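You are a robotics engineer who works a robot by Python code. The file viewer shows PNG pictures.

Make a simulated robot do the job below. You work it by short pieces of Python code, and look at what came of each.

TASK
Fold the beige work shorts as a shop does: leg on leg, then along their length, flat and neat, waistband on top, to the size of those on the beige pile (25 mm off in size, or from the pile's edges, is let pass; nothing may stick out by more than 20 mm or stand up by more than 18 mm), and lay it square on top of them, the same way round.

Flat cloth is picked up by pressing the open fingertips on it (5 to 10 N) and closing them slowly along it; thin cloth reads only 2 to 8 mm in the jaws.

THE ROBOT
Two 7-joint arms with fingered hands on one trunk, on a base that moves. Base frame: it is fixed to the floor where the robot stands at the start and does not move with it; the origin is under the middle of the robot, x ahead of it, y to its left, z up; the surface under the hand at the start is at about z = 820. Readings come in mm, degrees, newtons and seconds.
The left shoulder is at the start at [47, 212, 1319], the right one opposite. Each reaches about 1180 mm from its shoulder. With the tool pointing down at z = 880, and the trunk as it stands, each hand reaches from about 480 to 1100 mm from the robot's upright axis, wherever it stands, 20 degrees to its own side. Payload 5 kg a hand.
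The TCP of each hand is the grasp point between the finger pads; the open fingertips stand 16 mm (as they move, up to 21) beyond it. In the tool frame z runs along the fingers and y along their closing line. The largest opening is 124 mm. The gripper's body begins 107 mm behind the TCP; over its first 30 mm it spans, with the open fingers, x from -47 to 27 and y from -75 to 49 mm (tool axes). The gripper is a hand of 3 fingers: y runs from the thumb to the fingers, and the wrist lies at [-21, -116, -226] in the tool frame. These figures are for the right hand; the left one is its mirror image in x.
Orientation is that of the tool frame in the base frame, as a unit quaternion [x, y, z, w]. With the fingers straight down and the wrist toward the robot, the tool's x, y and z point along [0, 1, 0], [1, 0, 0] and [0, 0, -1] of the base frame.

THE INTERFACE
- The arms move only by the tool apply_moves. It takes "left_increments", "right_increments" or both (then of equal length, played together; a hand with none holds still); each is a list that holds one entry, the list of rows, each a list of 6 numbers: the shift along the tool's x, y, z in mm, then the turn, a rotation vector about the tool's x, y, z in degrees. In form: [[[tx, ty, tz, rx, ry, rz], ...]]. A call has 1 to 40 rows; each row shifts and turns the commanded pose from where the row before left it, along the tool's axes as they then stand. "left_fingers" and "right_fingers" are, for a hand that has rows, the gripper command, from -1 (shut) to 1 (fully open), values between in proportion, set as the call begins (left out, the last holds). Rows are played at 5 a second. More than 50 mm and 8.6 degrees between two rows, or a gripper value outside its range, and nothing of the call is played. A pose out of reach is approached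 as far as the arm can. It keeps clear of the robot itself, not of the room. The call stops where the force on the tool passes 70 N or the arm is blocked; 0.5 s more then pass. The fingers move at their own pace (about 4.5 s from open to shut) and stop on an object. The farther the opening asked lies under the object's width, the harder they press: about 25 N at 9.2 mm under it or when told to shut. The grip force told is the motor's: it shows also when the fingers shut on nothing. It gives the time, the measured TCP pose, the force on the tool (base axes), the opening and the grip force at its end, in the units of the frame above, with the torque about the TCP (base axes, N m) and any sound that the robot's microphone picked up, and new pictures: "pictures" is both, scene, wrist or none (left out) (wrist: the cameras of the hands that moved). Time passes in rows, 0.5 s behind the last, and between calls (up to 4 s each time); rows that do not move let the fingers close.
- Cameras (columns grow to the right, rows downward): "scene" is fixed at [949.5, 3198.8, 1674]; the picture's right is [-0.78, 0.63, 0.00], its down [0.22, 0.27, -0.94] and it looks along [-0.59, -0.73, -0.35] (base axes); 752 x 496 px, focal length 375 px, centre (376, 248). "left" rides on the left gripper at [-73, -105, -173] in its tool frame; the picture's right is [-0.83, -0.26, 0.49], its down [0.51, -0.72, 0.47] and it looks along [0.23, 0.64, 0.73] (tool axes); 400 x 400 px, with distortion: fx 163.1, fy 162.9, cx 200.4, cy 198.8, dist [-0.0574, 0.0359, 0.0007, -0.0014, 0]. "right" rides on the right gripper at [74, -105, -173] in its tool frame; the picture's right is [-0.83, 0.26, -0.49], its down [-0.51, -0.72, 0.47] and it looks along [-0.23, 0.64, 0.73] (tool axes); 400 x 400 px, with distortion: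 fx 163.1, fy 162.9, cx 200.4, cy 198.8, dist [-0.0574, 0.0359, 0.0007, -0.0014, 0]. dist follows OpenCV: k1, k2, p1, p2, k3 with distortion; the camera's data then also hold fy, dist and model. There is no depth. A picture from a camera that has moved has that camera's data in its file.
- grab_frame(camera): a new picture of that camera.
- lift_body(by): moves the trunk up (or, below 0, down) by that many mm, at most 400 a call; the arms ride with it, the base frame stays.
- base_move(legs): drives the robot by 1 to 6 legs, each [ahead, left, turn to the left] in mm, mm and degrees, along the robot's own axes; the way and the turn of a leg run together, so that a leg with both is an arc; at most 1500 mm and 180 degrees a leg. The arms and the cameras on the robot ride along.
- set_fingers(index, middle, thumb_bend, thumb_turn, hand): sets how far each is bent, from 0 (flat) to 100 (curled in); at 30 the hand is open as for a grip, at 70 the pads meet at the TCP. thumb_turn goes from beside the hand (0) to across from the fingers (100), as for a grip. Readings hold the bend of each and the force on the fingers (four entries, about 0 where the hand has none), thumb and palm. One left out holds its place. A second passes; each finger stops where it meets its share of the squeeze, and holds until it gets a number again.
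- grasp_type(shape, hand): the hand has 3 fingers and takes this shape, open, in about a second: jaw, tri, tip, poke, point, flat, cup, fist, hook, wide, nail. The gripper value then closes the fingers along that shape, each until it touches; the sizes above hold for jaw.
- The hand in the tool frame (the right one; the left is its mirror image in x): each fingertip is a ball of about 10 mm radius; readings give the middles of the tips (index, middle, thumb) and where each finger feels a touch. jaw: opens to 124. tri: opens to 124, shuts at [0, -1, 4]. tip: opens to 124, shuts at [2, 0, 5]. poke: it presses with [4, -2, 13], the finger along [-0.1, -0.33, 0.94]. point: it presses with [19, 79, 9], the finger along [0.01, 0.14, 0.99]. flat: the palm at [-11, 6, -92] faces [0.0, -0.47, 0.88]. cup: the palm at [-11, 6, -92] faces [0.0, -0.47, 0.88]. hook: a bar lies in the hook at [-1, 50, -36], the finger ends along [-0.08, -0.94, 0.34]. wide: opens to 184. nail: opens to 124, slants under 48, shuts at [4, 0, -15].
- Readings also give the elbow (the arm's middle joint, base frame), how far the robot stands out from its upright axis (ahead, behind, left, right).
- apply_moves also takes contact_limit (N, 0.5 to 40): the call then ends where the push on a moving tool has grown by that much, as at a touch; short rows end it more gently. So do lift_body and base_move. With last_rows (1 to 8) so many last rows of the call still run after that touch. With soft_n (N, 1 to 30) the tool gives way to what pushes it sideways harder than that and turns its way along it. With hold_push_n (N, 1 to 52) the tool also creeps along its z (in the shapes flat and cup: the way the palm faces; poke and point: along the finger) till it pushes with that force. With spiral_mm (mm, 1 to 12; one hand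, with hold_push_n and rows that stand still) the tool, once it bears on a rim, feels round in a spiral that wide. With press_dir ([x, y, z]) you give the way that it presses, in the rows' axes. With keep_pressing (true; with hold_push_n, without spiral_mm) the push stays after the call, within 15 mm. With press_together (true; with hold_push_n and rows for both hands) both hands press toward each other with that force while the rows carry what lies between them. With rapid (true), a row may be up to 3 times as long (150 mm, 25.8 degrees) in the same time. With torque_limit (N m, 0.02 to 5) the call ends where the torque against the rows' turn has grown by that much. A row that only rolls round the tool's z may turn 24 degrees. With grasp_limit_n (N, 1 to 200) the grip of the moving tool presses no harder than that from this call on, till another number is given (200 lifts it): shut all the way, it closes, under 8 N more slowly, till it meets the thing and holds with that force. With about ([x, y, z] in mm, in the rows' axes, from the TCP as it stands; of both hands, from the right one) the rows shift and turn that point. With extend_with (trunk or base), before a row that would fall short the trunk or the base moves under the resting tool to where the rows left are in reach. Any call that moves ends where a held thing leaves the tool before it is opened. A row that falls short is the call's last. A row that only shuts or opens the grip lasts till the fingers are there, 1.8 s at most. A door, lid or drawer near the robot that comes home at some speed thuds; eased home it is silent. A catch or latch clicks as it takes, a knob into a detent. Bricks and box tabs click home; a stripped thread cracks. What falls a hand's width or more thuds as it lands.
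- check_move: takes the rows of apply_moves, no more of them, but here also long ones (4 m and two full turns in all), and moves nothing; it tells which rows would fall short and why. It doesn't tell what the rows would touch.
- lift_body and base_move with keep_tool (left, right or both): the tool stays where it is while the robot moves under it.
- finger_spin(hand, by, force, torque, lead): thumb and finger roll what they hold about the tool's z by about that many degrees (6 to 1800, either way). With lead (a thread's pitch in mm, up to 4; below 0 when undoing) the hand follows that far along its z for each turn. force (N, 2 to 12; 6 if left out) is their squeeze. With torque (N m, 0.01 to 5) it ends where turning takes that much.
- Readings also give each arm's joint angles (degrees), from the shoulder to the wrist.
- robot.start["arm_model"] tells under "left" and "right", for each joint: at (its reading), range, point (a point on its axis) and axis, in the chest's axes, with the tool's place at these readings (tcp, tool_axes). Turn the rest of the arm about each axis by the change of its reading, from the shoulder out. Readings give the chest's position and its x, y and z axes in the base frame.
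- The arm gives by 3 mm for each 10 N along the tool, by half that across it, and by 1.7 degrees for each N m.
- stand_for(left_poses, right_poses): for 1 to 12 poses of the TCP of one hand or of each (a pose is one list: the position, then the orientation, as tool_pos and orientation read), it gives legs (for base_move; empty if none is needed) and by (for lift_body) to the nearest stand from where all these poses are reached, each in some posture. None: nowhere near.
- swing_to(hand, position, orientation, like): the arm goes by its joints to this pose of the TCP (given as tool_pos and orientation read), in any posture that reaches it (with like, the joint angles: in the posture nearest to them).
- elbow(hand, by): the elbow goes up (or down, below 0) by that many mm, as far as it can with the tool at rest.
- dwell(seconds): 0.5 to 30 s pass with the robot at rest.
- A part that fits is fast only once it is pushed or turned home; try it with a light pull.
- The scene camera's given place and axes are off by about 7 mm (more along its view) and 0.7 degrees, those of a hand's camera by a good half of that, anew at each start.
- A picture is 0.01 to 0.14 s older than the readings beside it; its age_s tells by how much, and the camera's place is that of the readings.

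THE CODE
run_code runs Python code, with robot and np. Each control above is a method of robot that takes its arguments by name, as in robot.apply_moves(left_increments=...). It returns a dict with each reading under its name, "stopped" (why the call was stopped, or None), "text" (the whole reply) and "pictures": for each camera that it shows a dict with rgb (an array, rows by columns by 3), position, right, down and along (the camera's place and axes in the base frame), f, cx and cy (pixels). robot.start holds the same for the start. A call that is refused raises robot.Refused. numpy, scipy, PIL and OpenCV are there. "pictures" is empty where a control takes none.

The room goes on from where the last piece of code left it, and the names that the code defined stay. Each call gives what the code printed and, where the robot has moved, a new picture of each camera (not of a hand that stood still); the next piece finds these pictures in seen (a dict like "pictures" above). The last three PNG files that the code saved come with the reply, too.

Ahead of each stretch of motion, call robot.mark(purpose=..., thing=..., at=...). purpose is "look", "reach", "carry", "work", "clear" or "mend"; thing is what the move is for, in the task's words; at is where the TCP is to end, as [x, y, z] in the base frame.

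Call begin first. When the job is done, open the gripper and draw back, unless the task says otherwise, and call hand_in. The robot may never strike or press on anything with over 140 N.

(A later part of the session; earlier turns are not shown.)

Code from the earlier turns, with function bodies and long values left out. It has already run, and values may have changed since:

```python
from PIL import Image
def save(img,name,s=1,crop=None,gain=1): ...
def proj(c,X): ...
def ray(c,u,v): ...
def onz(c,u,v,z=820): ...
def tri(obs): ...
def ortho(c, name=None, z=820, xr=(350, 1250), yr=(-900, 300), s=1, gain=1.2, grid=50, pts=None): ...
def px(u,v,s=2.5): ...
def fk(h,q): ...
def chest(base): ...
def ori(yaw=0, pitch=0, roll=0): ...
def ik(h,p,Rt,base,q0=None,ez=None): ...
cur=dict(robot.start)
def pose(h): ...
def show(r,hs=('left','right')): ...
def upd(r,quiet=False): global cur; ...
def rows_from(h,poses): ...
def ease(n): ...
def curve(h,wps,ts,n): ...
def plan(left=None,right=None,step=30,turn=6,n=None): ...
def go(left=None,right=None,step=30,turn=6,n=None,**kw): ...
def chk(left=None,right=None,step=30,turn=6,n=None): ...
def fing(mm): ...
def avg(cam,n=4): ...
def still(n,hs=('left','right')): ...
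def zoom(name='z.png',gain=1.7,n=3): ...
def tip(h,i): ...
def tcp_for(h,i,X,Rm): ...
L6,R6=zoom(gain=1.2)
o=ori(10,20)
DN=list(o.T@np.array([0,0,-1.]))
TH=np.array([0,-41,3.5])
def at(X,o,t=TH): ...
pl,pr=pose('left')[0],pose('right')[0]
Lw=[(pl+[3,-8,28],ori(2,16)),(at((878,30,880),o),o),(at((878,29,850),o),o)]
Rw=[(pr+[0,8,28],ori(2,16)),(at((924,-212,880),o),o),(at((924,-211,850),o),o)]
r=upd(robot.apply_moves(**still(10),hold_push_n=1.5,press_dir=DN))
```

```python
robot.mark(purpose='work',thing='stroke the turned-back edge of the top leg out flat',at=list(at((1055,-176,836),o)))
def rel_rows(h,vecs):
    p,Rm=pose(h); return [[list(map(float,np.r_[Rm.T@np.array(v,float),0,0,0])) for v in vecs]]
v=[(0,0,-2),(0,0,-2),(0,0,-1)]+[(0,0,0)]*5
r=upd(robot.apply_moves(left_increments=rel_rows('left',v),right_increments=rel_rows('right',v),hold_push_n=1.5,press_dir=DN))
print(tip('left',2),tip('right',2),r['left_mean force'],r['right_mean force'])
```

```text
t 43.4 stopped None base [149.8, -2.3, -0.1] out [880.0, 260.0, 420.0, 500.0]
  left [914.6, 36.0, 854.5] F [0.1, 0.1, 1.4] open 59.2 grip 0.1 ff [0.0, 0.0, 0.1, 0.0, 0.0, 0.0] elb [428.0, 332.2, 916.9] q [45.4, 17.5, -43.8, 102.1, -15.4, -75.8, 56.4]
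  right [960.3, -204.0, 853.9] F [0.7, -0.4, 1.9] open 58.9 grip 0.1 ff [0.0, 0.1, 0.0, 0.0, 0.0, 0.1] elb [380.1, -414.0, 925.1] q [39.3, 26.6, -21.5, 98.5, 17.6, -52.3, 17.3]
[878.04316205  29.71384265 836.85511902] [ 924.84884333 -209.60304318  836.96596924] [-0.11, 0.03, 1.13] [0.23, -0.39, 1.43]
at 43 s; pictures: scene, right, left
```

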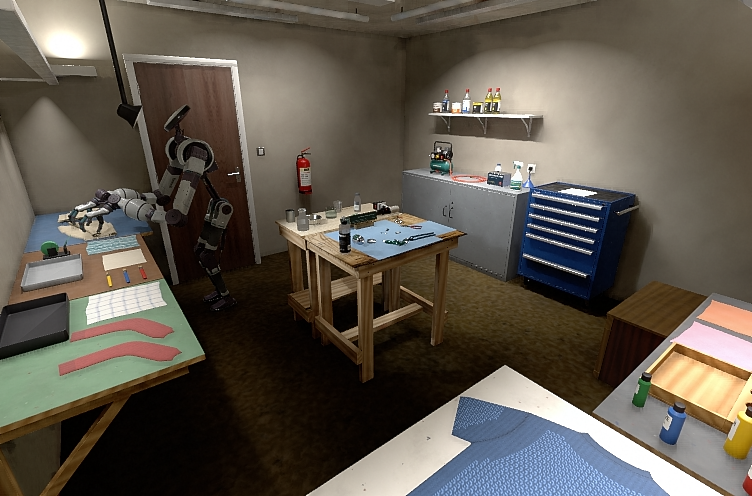

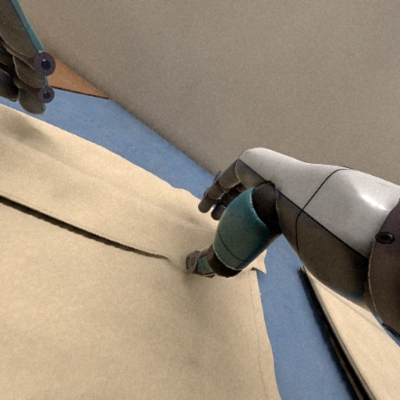

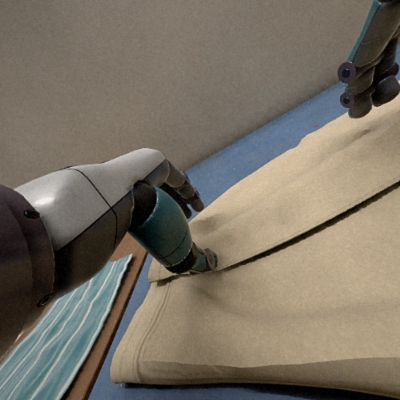

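```python
L7,R7=avg('left',3),avg('right',3)
n=7
vl=[np.array([33,9,0])/n]*n; vr=[np.array([44,12,0])/n]*n
r=upd(robot.apply_moves(left_increments=rel_rows('left',vl),right_increments=rel_rows('right',vr),hold_push_n=1.0,press_dir=DN))
print(tip('left',2),tip('right',2))
L8,R8=zoom(gain=1.2)
kw=dict(z=830,xr=(720,1150),yr=(-380,220),s=1.2,gain=1.1)
Image.fromarray(np.vstack([np.hstack([ortho(L7,**kw),ortho(R7,**kw)]),np.hstack([ortho(L8,**kw),ortho(R8,**kw)])])).save('c.png')
```

```text
t 45.3 stopped None base [149.8, -2.3, -0.1] out [920.0, 260.0, 420.0, 480.0]
  left [947.9, 44.4, 854.9] F [-0.2, -0.5, 1.2] open 59.8 grip 0.1 ff [0.1, 0.0, 0.0, 0.0, 0.0, 0.0] elb [445.2, 326.0, 925.0] q [47.7, 16.7, -42.6, 97.6, -13.8, -73.1, 55.3]
  right [1004.4, -192.4, 855.0] F [-0.6, -0.1, 1.1] open 58.9 grip 0.0 ff [0.1, 0.0, 0.1, 0.1, 0.0, 0.0] elb [419.0, -392.1, 934.0] q [44.4, 23.8, -23.0, 91.5, 17.8, -51.0, 15.7]
[911.29877594  38.05678727 837.36791371] [ 967.3310588  -198.07712784  837.80657632]
at 45 s; pictures: scene, right, left, z.png, c.png
```

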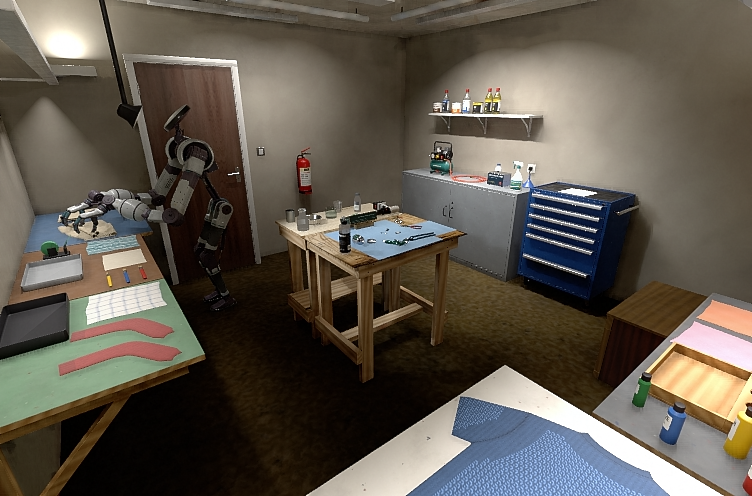

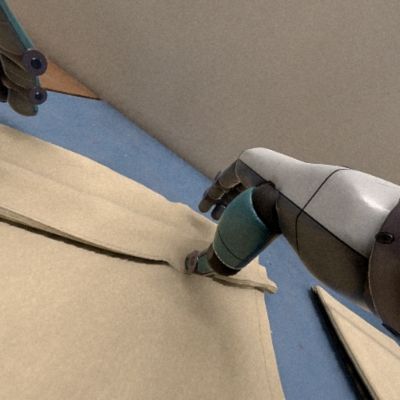

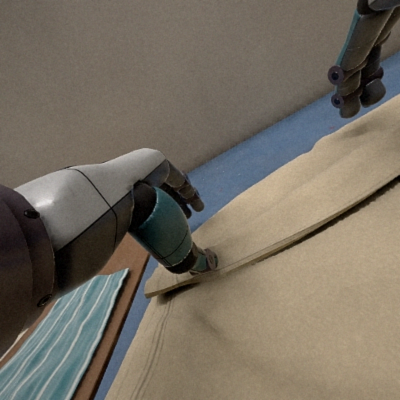

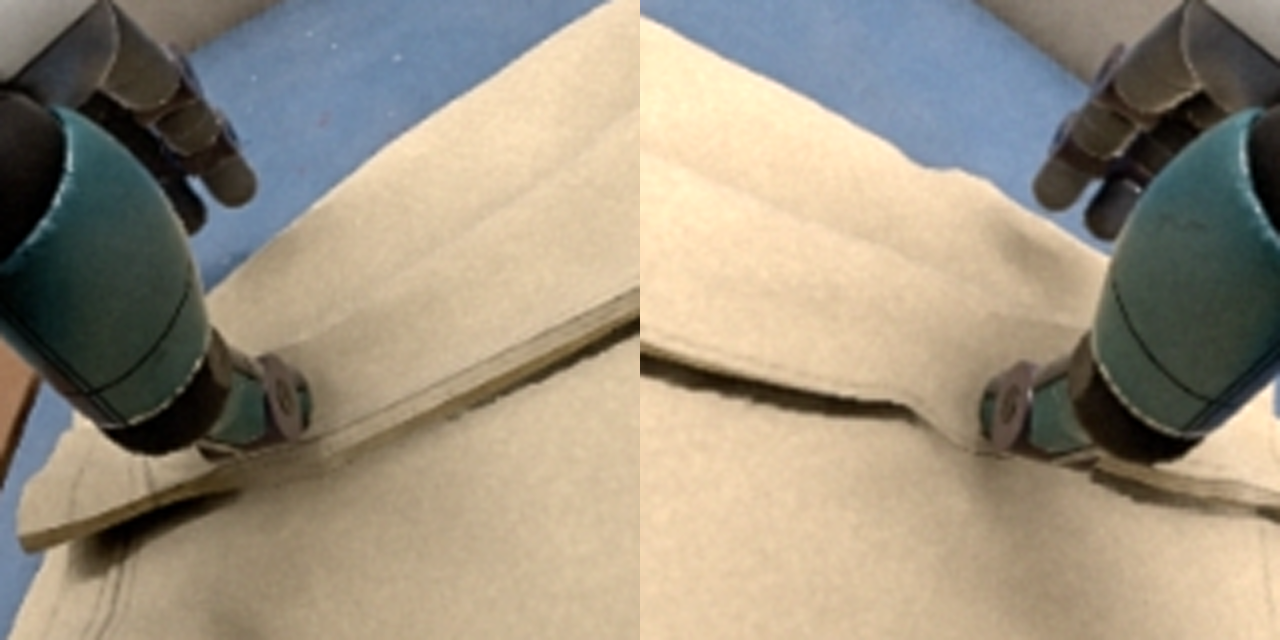

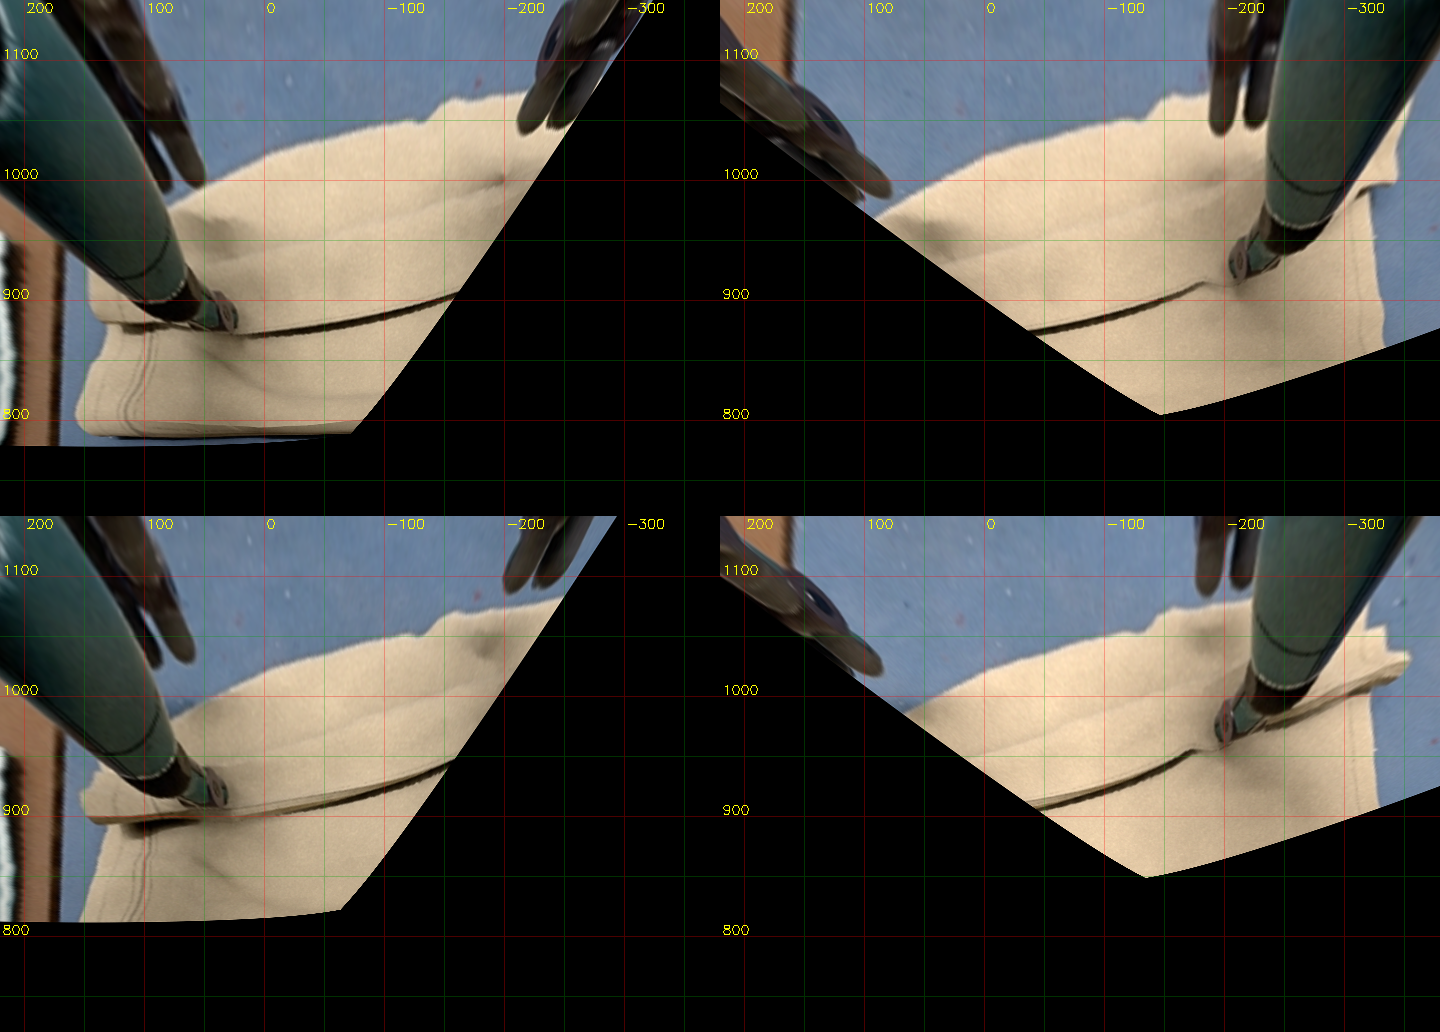

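```python
n=10
vl=[np.array([54,14,0])/n]*n; vr=[np.array([78,21,0])/n]*n
r=upd(robot.apply_moves(left_increments=rel_rows('left',vl),right_increments=rel_rows('right',vr),hold_push_n=0.8,press_dir=DN))
print(tip('left',2),tip('right',2))
L9,R9=zoom(gain=1.2)
kw=dict(z=830,xr=(720,1150),yr=(-380,220),s=1.2,gain=1.1)
Image.fromarray(np.hstack([ortho(L9,**kw),ortho(R9,**kw)])).save('c.png')
```

```text
Traceback (most recent call last):
  File "code20", line 4, in <module>
    r=upd(robot.apply_moves(left_increments=rel_rows('left',vl),right_increments=rel_rows('right',vr),hold_push_n=0.8,press_dir=DN))
          ~~~~~~~~~~~~~~~~~^^^^^^^^^^^^^^^^^^^^^^^^^^^^^^^^^^^^^^^^^^^^^^^^^^^^^^^^^^^^^^^^^^^^^^^^^^^^^^^^^^^^^^^^^^^^^^^^^^^^^^^^
Refused: 0.8 is not a number from 1 to 52
at 45 s; pictures: none, as the robot has not moved
```

```python
r=upd(robot.apply_moves(left_increments=rel_rows('left',vl),right_increments=rel_rows('right',vr),hold_push_n=1.0,press_dir=DN))
print(tip('left',2),tip('right',2))
L9,R9=zoom(gain=1.2)
kw=dict(z=830,xr=(720,1150),yr=(-380,220),s=1.2,gain=1.1)
Image.fromarray(np.hstack([ortho(L9,**kw),ortho(R9,**kw)])).save('c.png')
```

```text
t 47.8 stopped None base [149.8, -2.3, -0.1] out [1000.0, 260.0, 410.0, 440.0]
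  left [1001.6, 56.8, 853.0] F [-0.4, -0.5, 0.8] open 59.8 grip 0.1 ff [0.0, 0.0, 0.0, 0.1, 0.0, 0.1] elb [473.1, 314.0, 941.0] q [51.6, 15.2, -41.0, 89.4, -11.8, -68.2, 53.7]
  right [1082.5, -170.9, 854.9] F [0.3, 0.0, -0.6] open 59.2 grip 0.2 ff [0.0, 0.1, 0.0, 0.0, 0.1, 0.0] elb [484.0, -349.8, 960.9] q [53.4, 18.6, -25.1, 77.1, 18.3, -46.8, 12.7]
[964.87997802  49.41808108 835.99419927] [1047.0406933  -177.41687523  838.1235908 ]
at 48 s; pictures: scene, right, left, z.png, c.png
```

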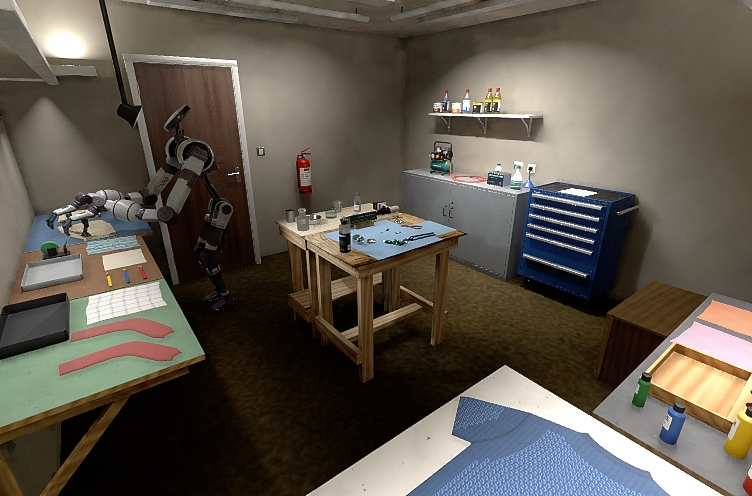

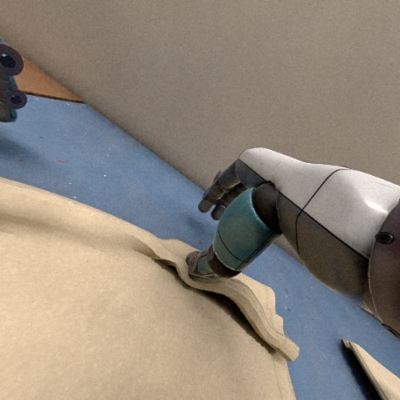

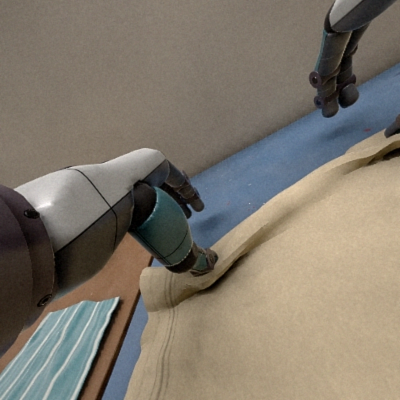

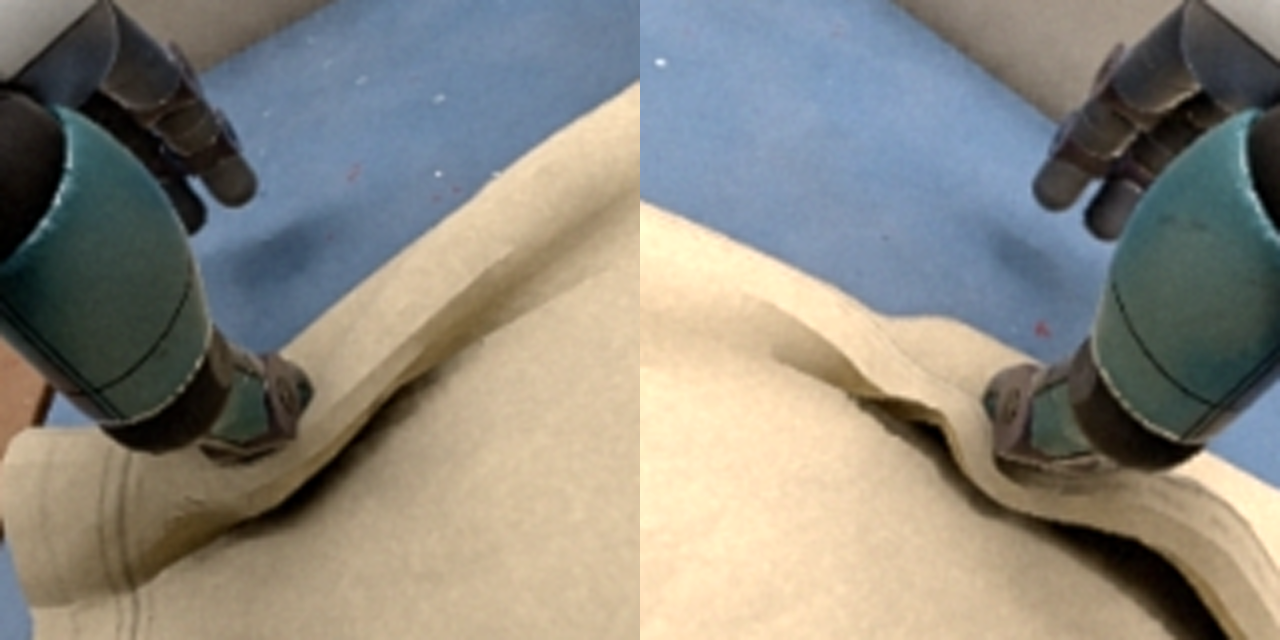

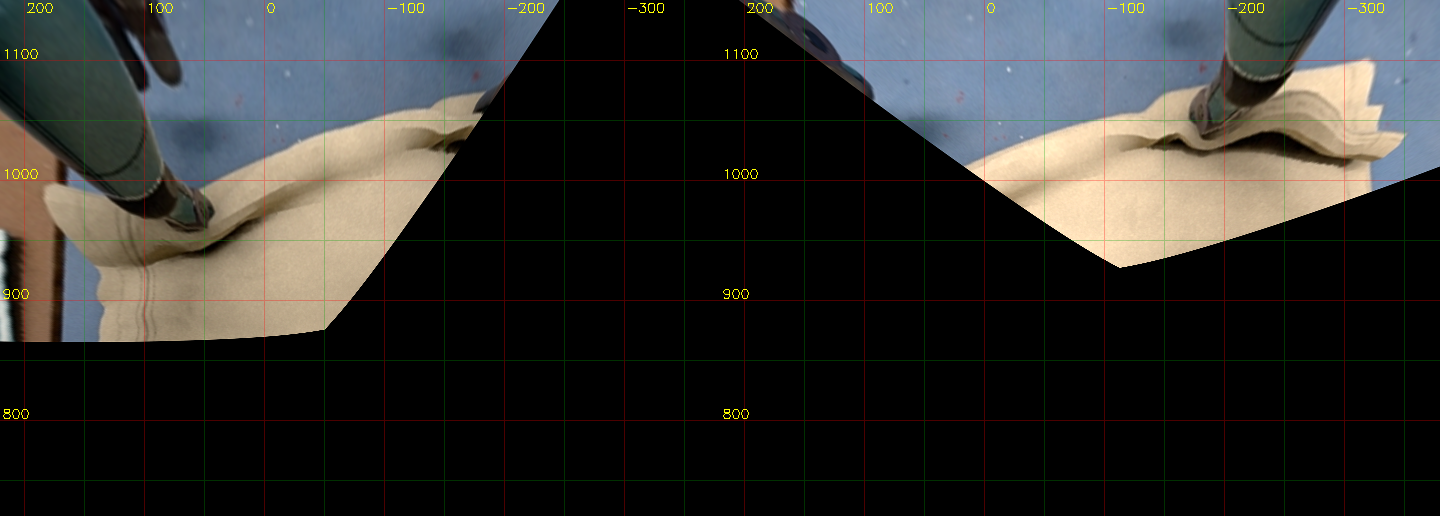

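```python
pl,pr=pose('left')[0],pose('right')[0]
robot.mark(purpose='clear',thing='edge of the top leg',at=list(pr+[35,0,55]))
Lw=[(pl+[16,3,3],None),(pl+[30,6,20],None),(pl+[32,8,55],ori(5,10))]
Rw=[(pr+[18,2,2],None),(pr+[34,0,20],None),(pr+[36,-8,55],ori(5,10))]
go(Lw,Rw,step=9)
L9,R9=zoom(gain=1.2)
kw=dict(z=830,xr=(720,1150),yr=(-380,220),s=1.2,gain=1.1)
Image.fromarray(np.hstack([ortho(L9,**kw),ortho(R9,**kw)])).save('c.png')
save(avg('scene',4)['rgb'],'s.png',10,(40,190,140,260))
```

```text
t 50.9 stopped None base [149.8, -2.3, -0.1] out [1050.0, 260.0, 410.0, 410.0]
  left [1033.8, 65.4, 908.5] F [0.2, 0.1, 0.3] open 59.2 grip 0.0 ff [0.0, 0.1, 0.0, 0.0, 0.0, 0.0] elb [526.9, 317.0, 988.1] q [60.2, 15.3, -38.2, 85.2, 6.2, -73.3, 41.2]
  right [1118.9, -178.2, 910.6] F [-0.1, -0.2, 0.1] open 59.2 grip 0.2 ff [0.1, 0.1, 0.0, 0.1, 0.0, 0.0] elb [550.0, -327.1, 1015.9] q [64.0, 15.8, -25.4, 69.2, 19.7, -60.2, 13.6]
at 51 s; pictures: scene, right, left, z.png, c.png, s.png
```

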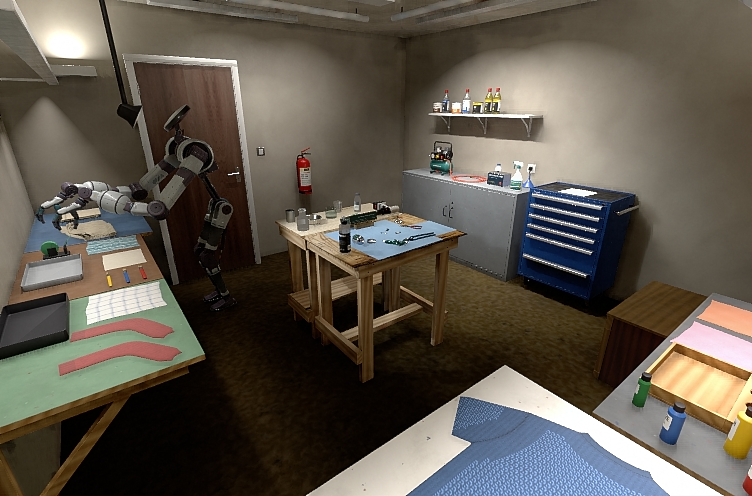

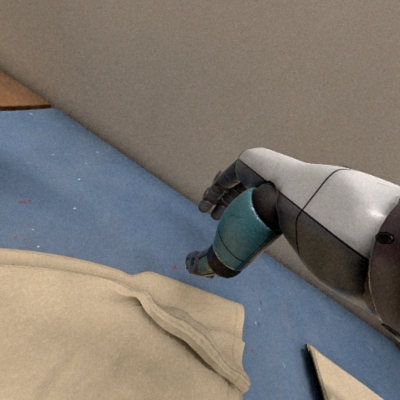

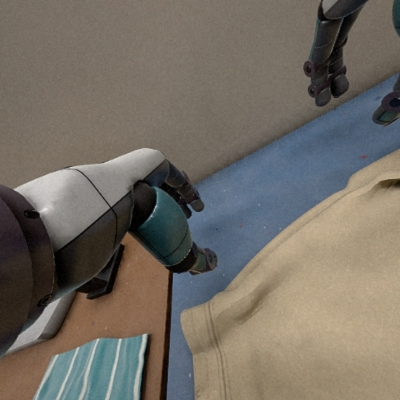

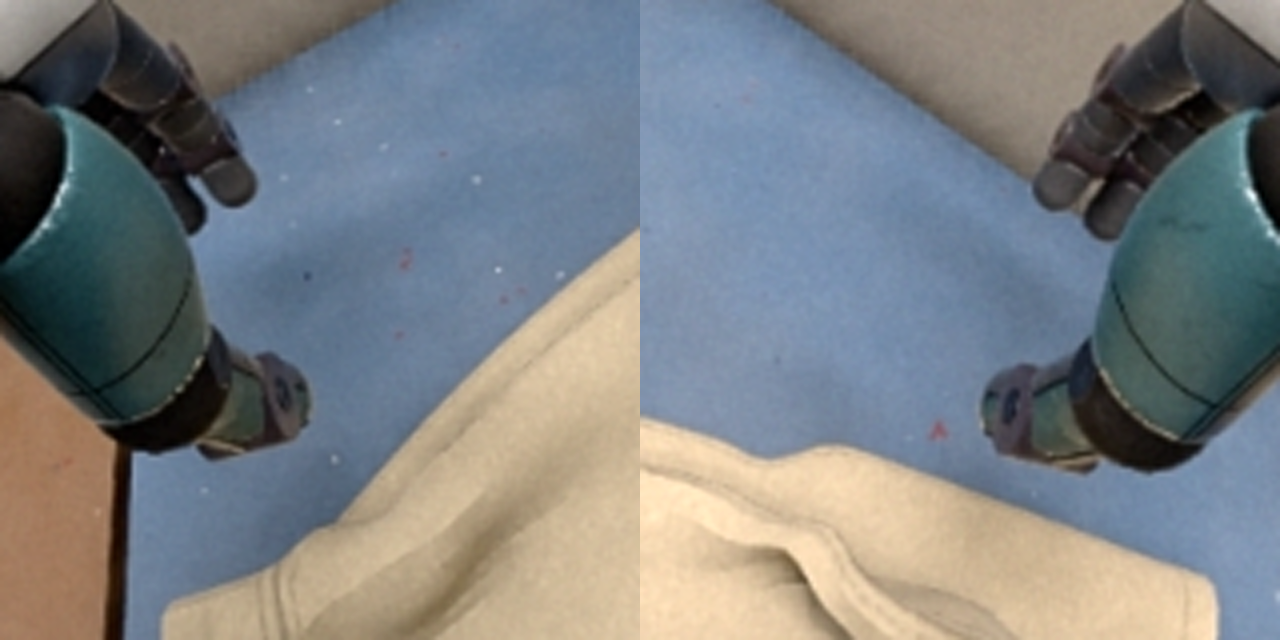

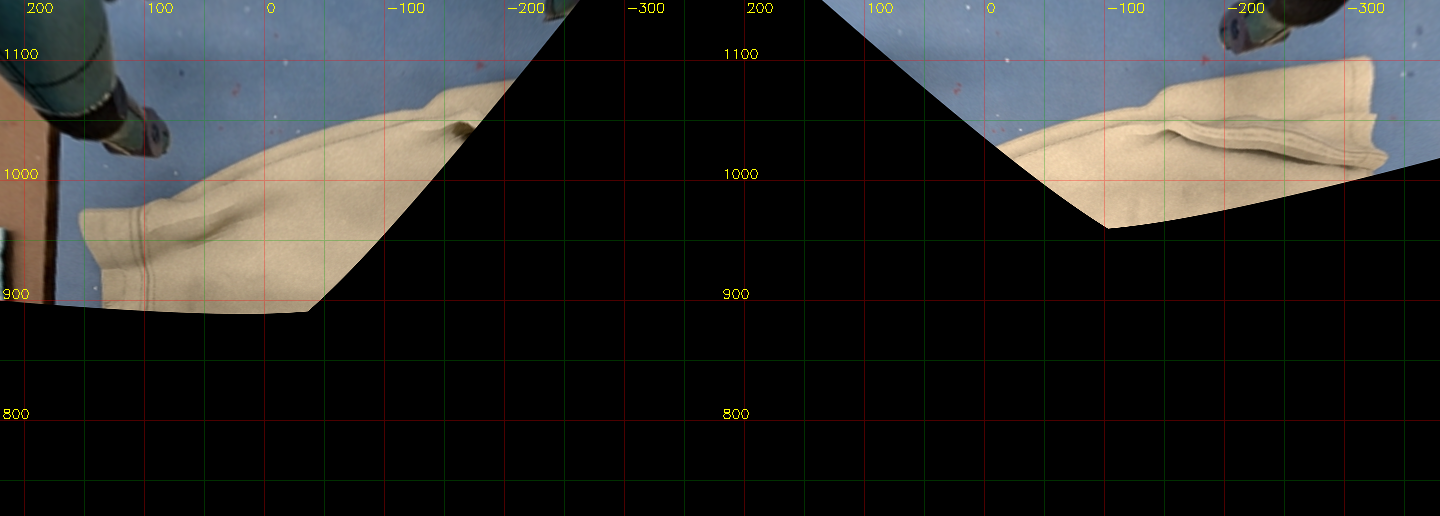

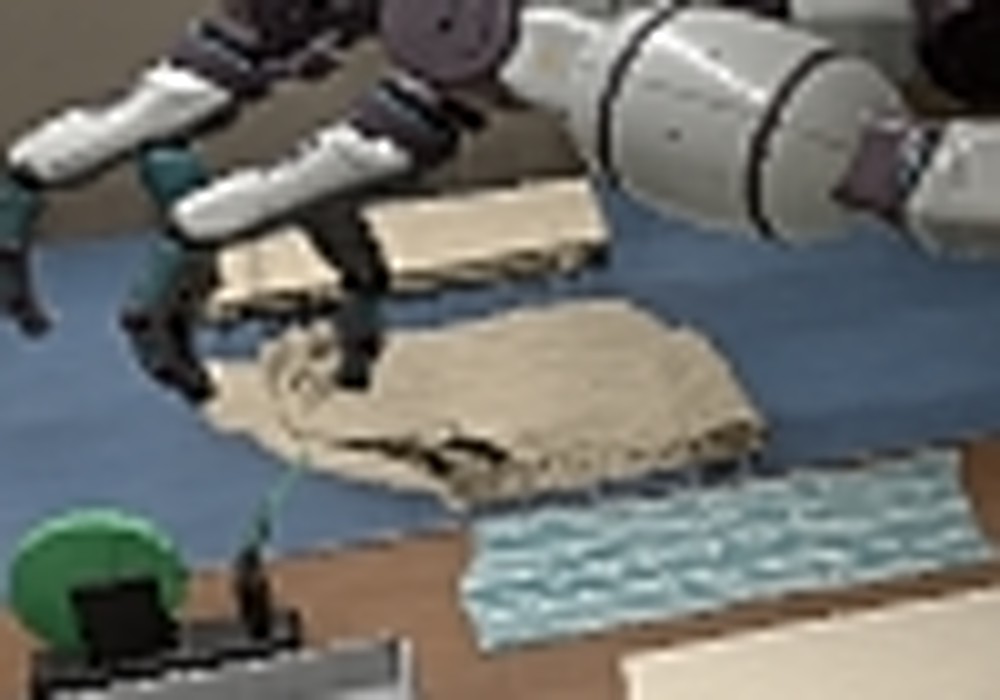

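```python
save(avg('left',6)['rgb'],'l.png',5,(160,200,360,400),gain=1.3)
save(avg('right',6)['rgb'],'r.png',5,(80,230,300,400),gain=1.3)
save(avg('scene',8)['rgb'],'s.png',16,(55,215,120,250))
print(L9['position'],R9['position'])
```

```text
[ 906.7  -18.  1060.6] [ 978.  -118.3 1063. ]
at 51 s; pictures: l.png, r.png, s.png
```

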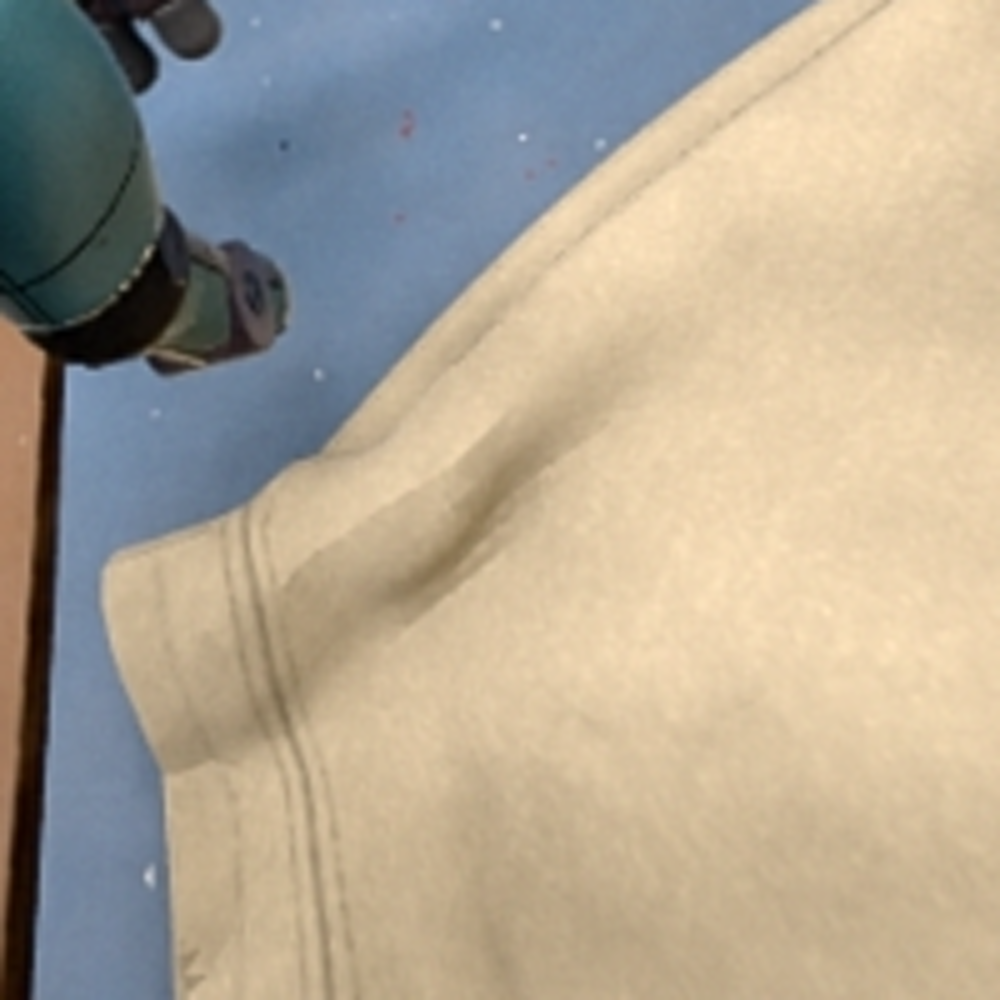

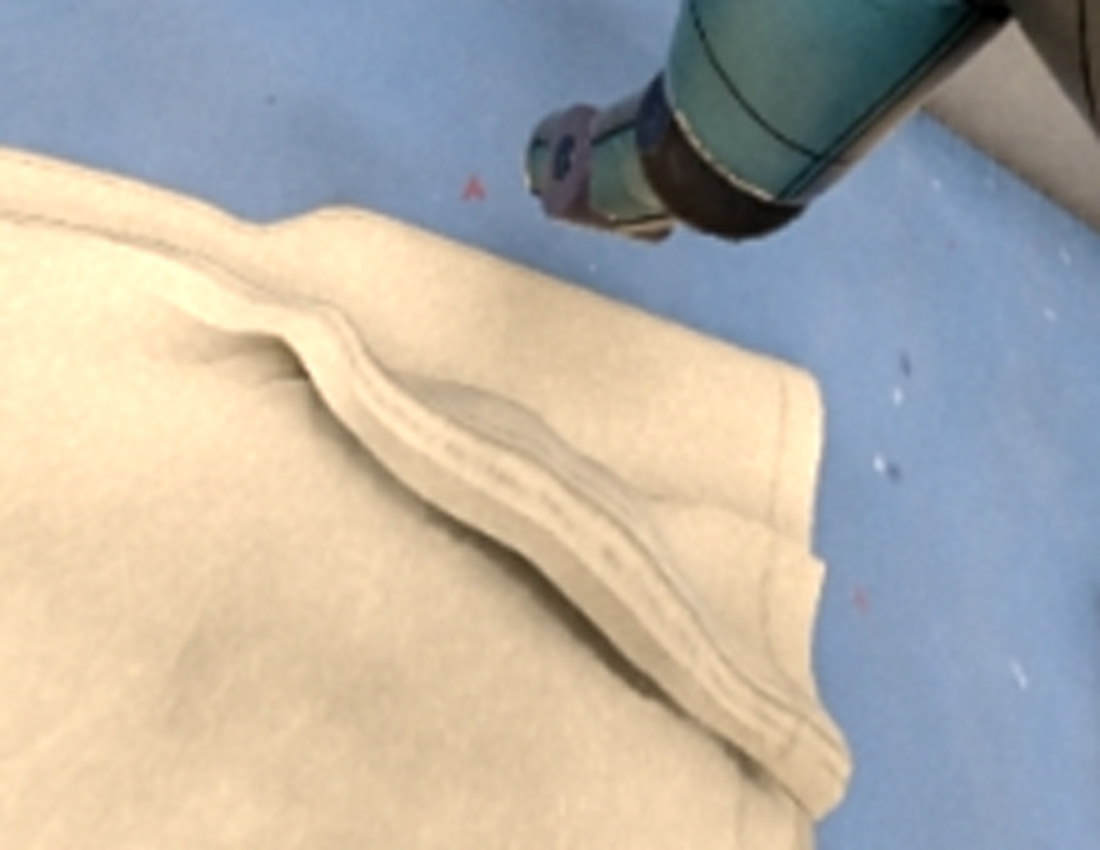

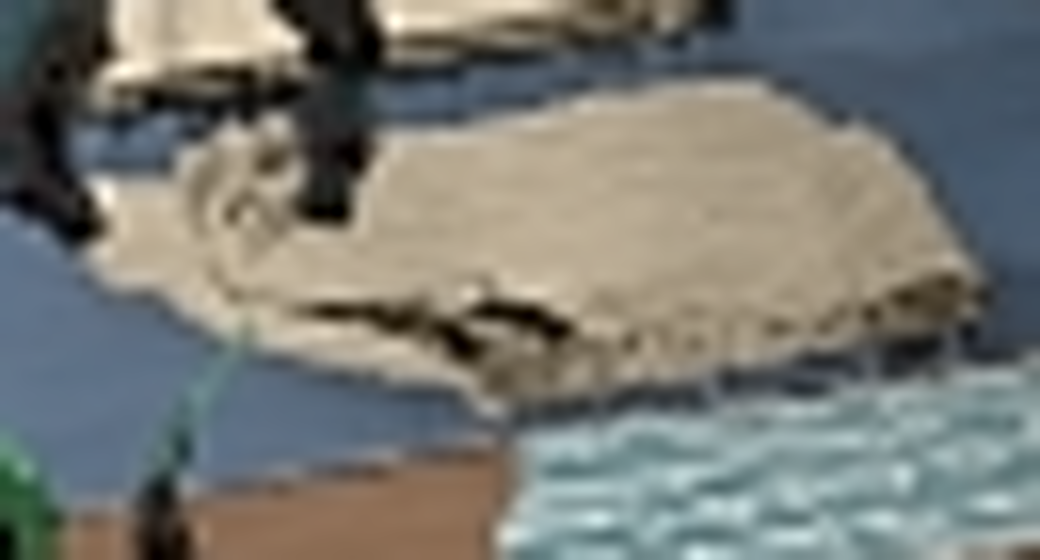

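```python
o=ori(0,20)
robot.mark(purpose='mend',thing='corners of the top leg: brush them flat',at=list(at((1100,-290,838),o)))
Lw=[(at((915,108,885),o),o),(at((895,114,850),o),o),(at((900,114,841),o),o)]
Rw=[(at((1005,-270,890),o),o),(at((975,-292,852),o),o),(at((980,-292,841),o),o)]
go(Lw,Rw,step=16)
La,Ra=avg('left',3),avg('right',3)
Lw=[(at((945,114,839),o),o),(at((975,114,838),o),o)]
Rw=[(at((1045,-292,840),o),o),(at((1092,-290,838),o),o)]
go(Lw,Rw,step=9)
Lb,Rb=zoom(gain=1.2)
kw=dict(z=830,xr=(720,1150),yr=(-380,220),s=1.2,gain=1.1)
Image.fromarray(np.vstack([np.hstack([ortho(La,**kw),ortho(Ra,**kw)]),np.hstack([ortho(Lb,**kw),ortho(Rb,**kw)])])).save('c.png')
```

```text
t 53.7 stopped None base [149.8, -2.3, -0.1] out [930.0, 260.0, 500.0, 500.0]
  left [937.3, 114.1, 858.3] F [-0.3, 0.2, 0.0] open 59.2 grip 0.1 ff [0.0, 0.0, 0.0, 0.0, 0.0, 0.1] elb [412.1, 403.0, 936.0] q [44.3, 26.1, -37.5, 102.9, -1.0, -63.2, 45.1]
  right [1016.6, -292.0, 859.4] F [0.1, -0.4, 0.2] open 59.2 grip 0.0 ff [0.0, 0.0, 0.0, 0.0, 0.1, 0.0] elb [411.1, -417.9, 943.1] q [43.8, 26.9, -18.3, 89.6, 14.7, -51.5, 20.7]
t 56.8 stopped None base [149.8, -2.3, -0.1] out [1040.0, 260.0, 470.0, 460.0]
  left [1012.1, 114.2, 855.4] F [-0.8, -0.3, 0.4] open 59.5 grip 0.0 ff [0.0, 0.0, 0.0, 0.0, 0.1, 0.1] elb [460.1, 375.0, 953.1] q [51.0, 22.6, -38.1, 90.8, 0.7, -57.6, 43.0]
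  right [1128.9, -290.0, 854.8] F [-0.3, -0.5, -0.1] open 59.2 grip 0.0 ff [0.1, 0.1, 0.1, 0.1, 0.0, 0.0] elb [506.1, -371.0, 989.2] q [57.7, 21.0, -21.5, 66.8, 17.4, -43.3, 14.7]
at 57 s; pictures: scene, right, left, z.png, c.png
```

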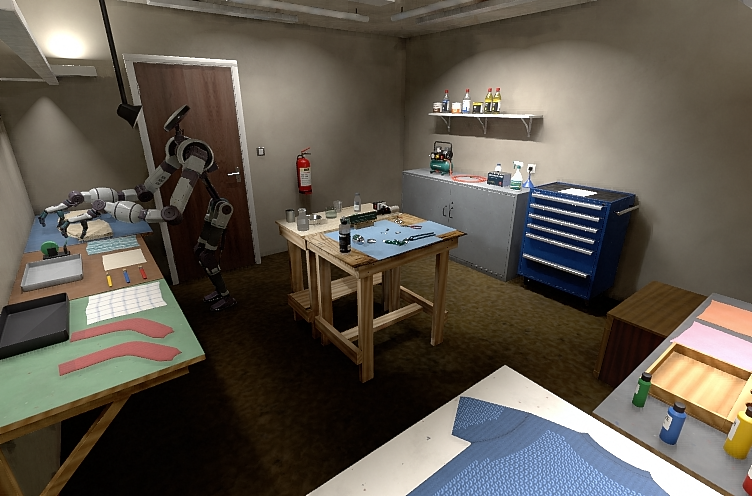

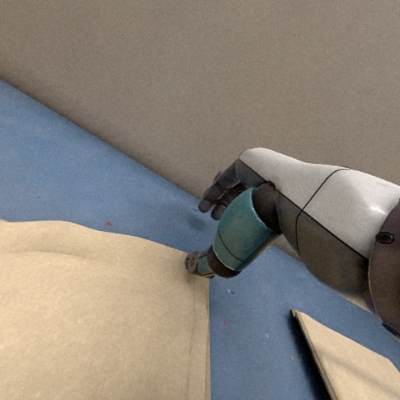

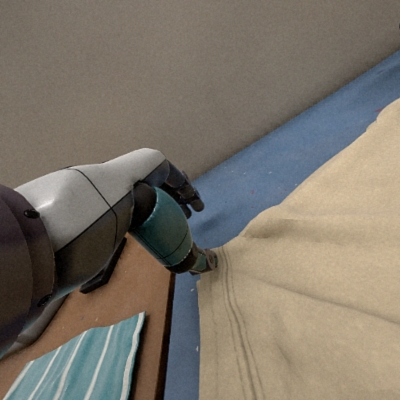

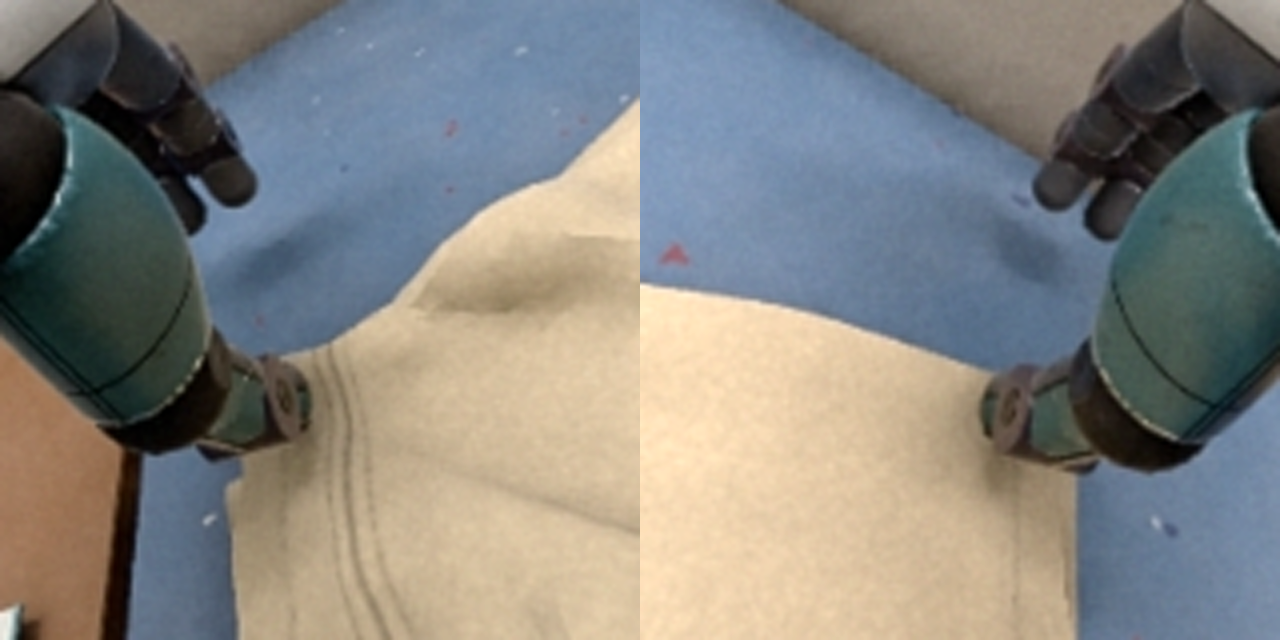

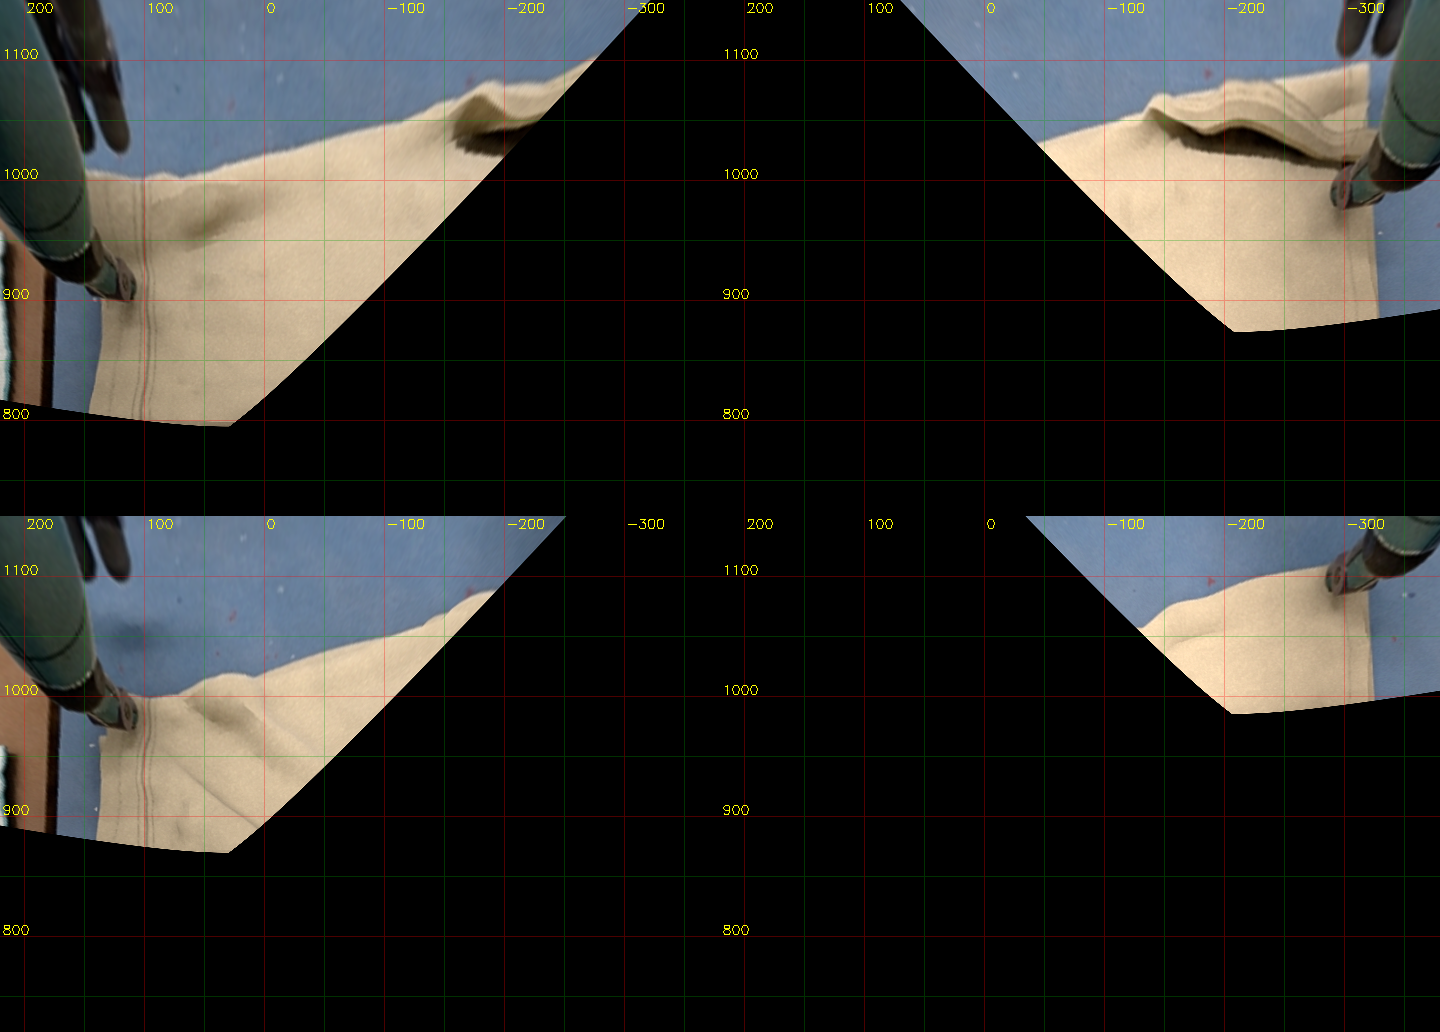

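```python
pl,pr=pose('left')[0],pose('right')[0]
robot.mark(purpose='clear',thing='shorts folded leg on leg',at=[1020,-260,985])
Lw=[(pl+[-4,0,22],None),((900,60,960),ori(-15,8)),((820,30,985),ori(-30,0))]
Rw=[(pr+[0,0,22],None),((1075,-275,950),ori(12,8)),((1020,-260,985),ori(25,0))]
chk(Lw,Rw,step=25)
go(Lw,Rw,step=25)
Lc,Rc=avg('left',6),avg('right',6)
ortho(Lc,'l.png',z=830,xr=(700,1180),yr=(-800,220),s=1.5,gain=1.1)
ortho(Rc,'r.png',z=830,xr=(700,1180),yr=(-800,220),s=1.5,gain=1.1)
save(avg('scene',8)['rgb'],'s.png',16,(55,200,120,250))
```

```text
every row is in reach
left fingertips at the last pose, as now bent (base frame): [[851.0, 3.0, 980.0], [862.0, 23.0, 980.0], [785.0, 50.0, 981.0]]
right fingertips at the last pose, as now bent (base frame): [[1052.0, -236.0, 980.0], [1061.0, -257.0, 980.0], [983.0, -278.0, 981.0]]
t 59.4 stopped None base [149.7, -2.3, -0.1] out [960.0, 260.0, 510.0, 530.0]
  left [819.9, 29.5, 985.5] F [0.2, 0.1, 0.3] open 59.5 grip 0.0 ff [0.0, 0.1, 0.1, 0.0, 0.0, 0.0] elb [493.8, 421.1, 1006.0] q [58.7, 28.7, -41.3, 115.2, 38.0, -86.5, 23.4]
  right [1019.1, -261.1, 984.7] F [0.2, -0.4, -0.1] open 59.2 grip 0.0 ff [0.0, 0.0, 0.0, 0.1, 0.0, 0.1] elb [524.0, -441.0, 1053.1] q [65.3, 30.5, -26.0, 81.7, 47.3, -77.0, -5.7]
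at 59 s; pictures: scene, right, left, l.png, r.png, s.png
```

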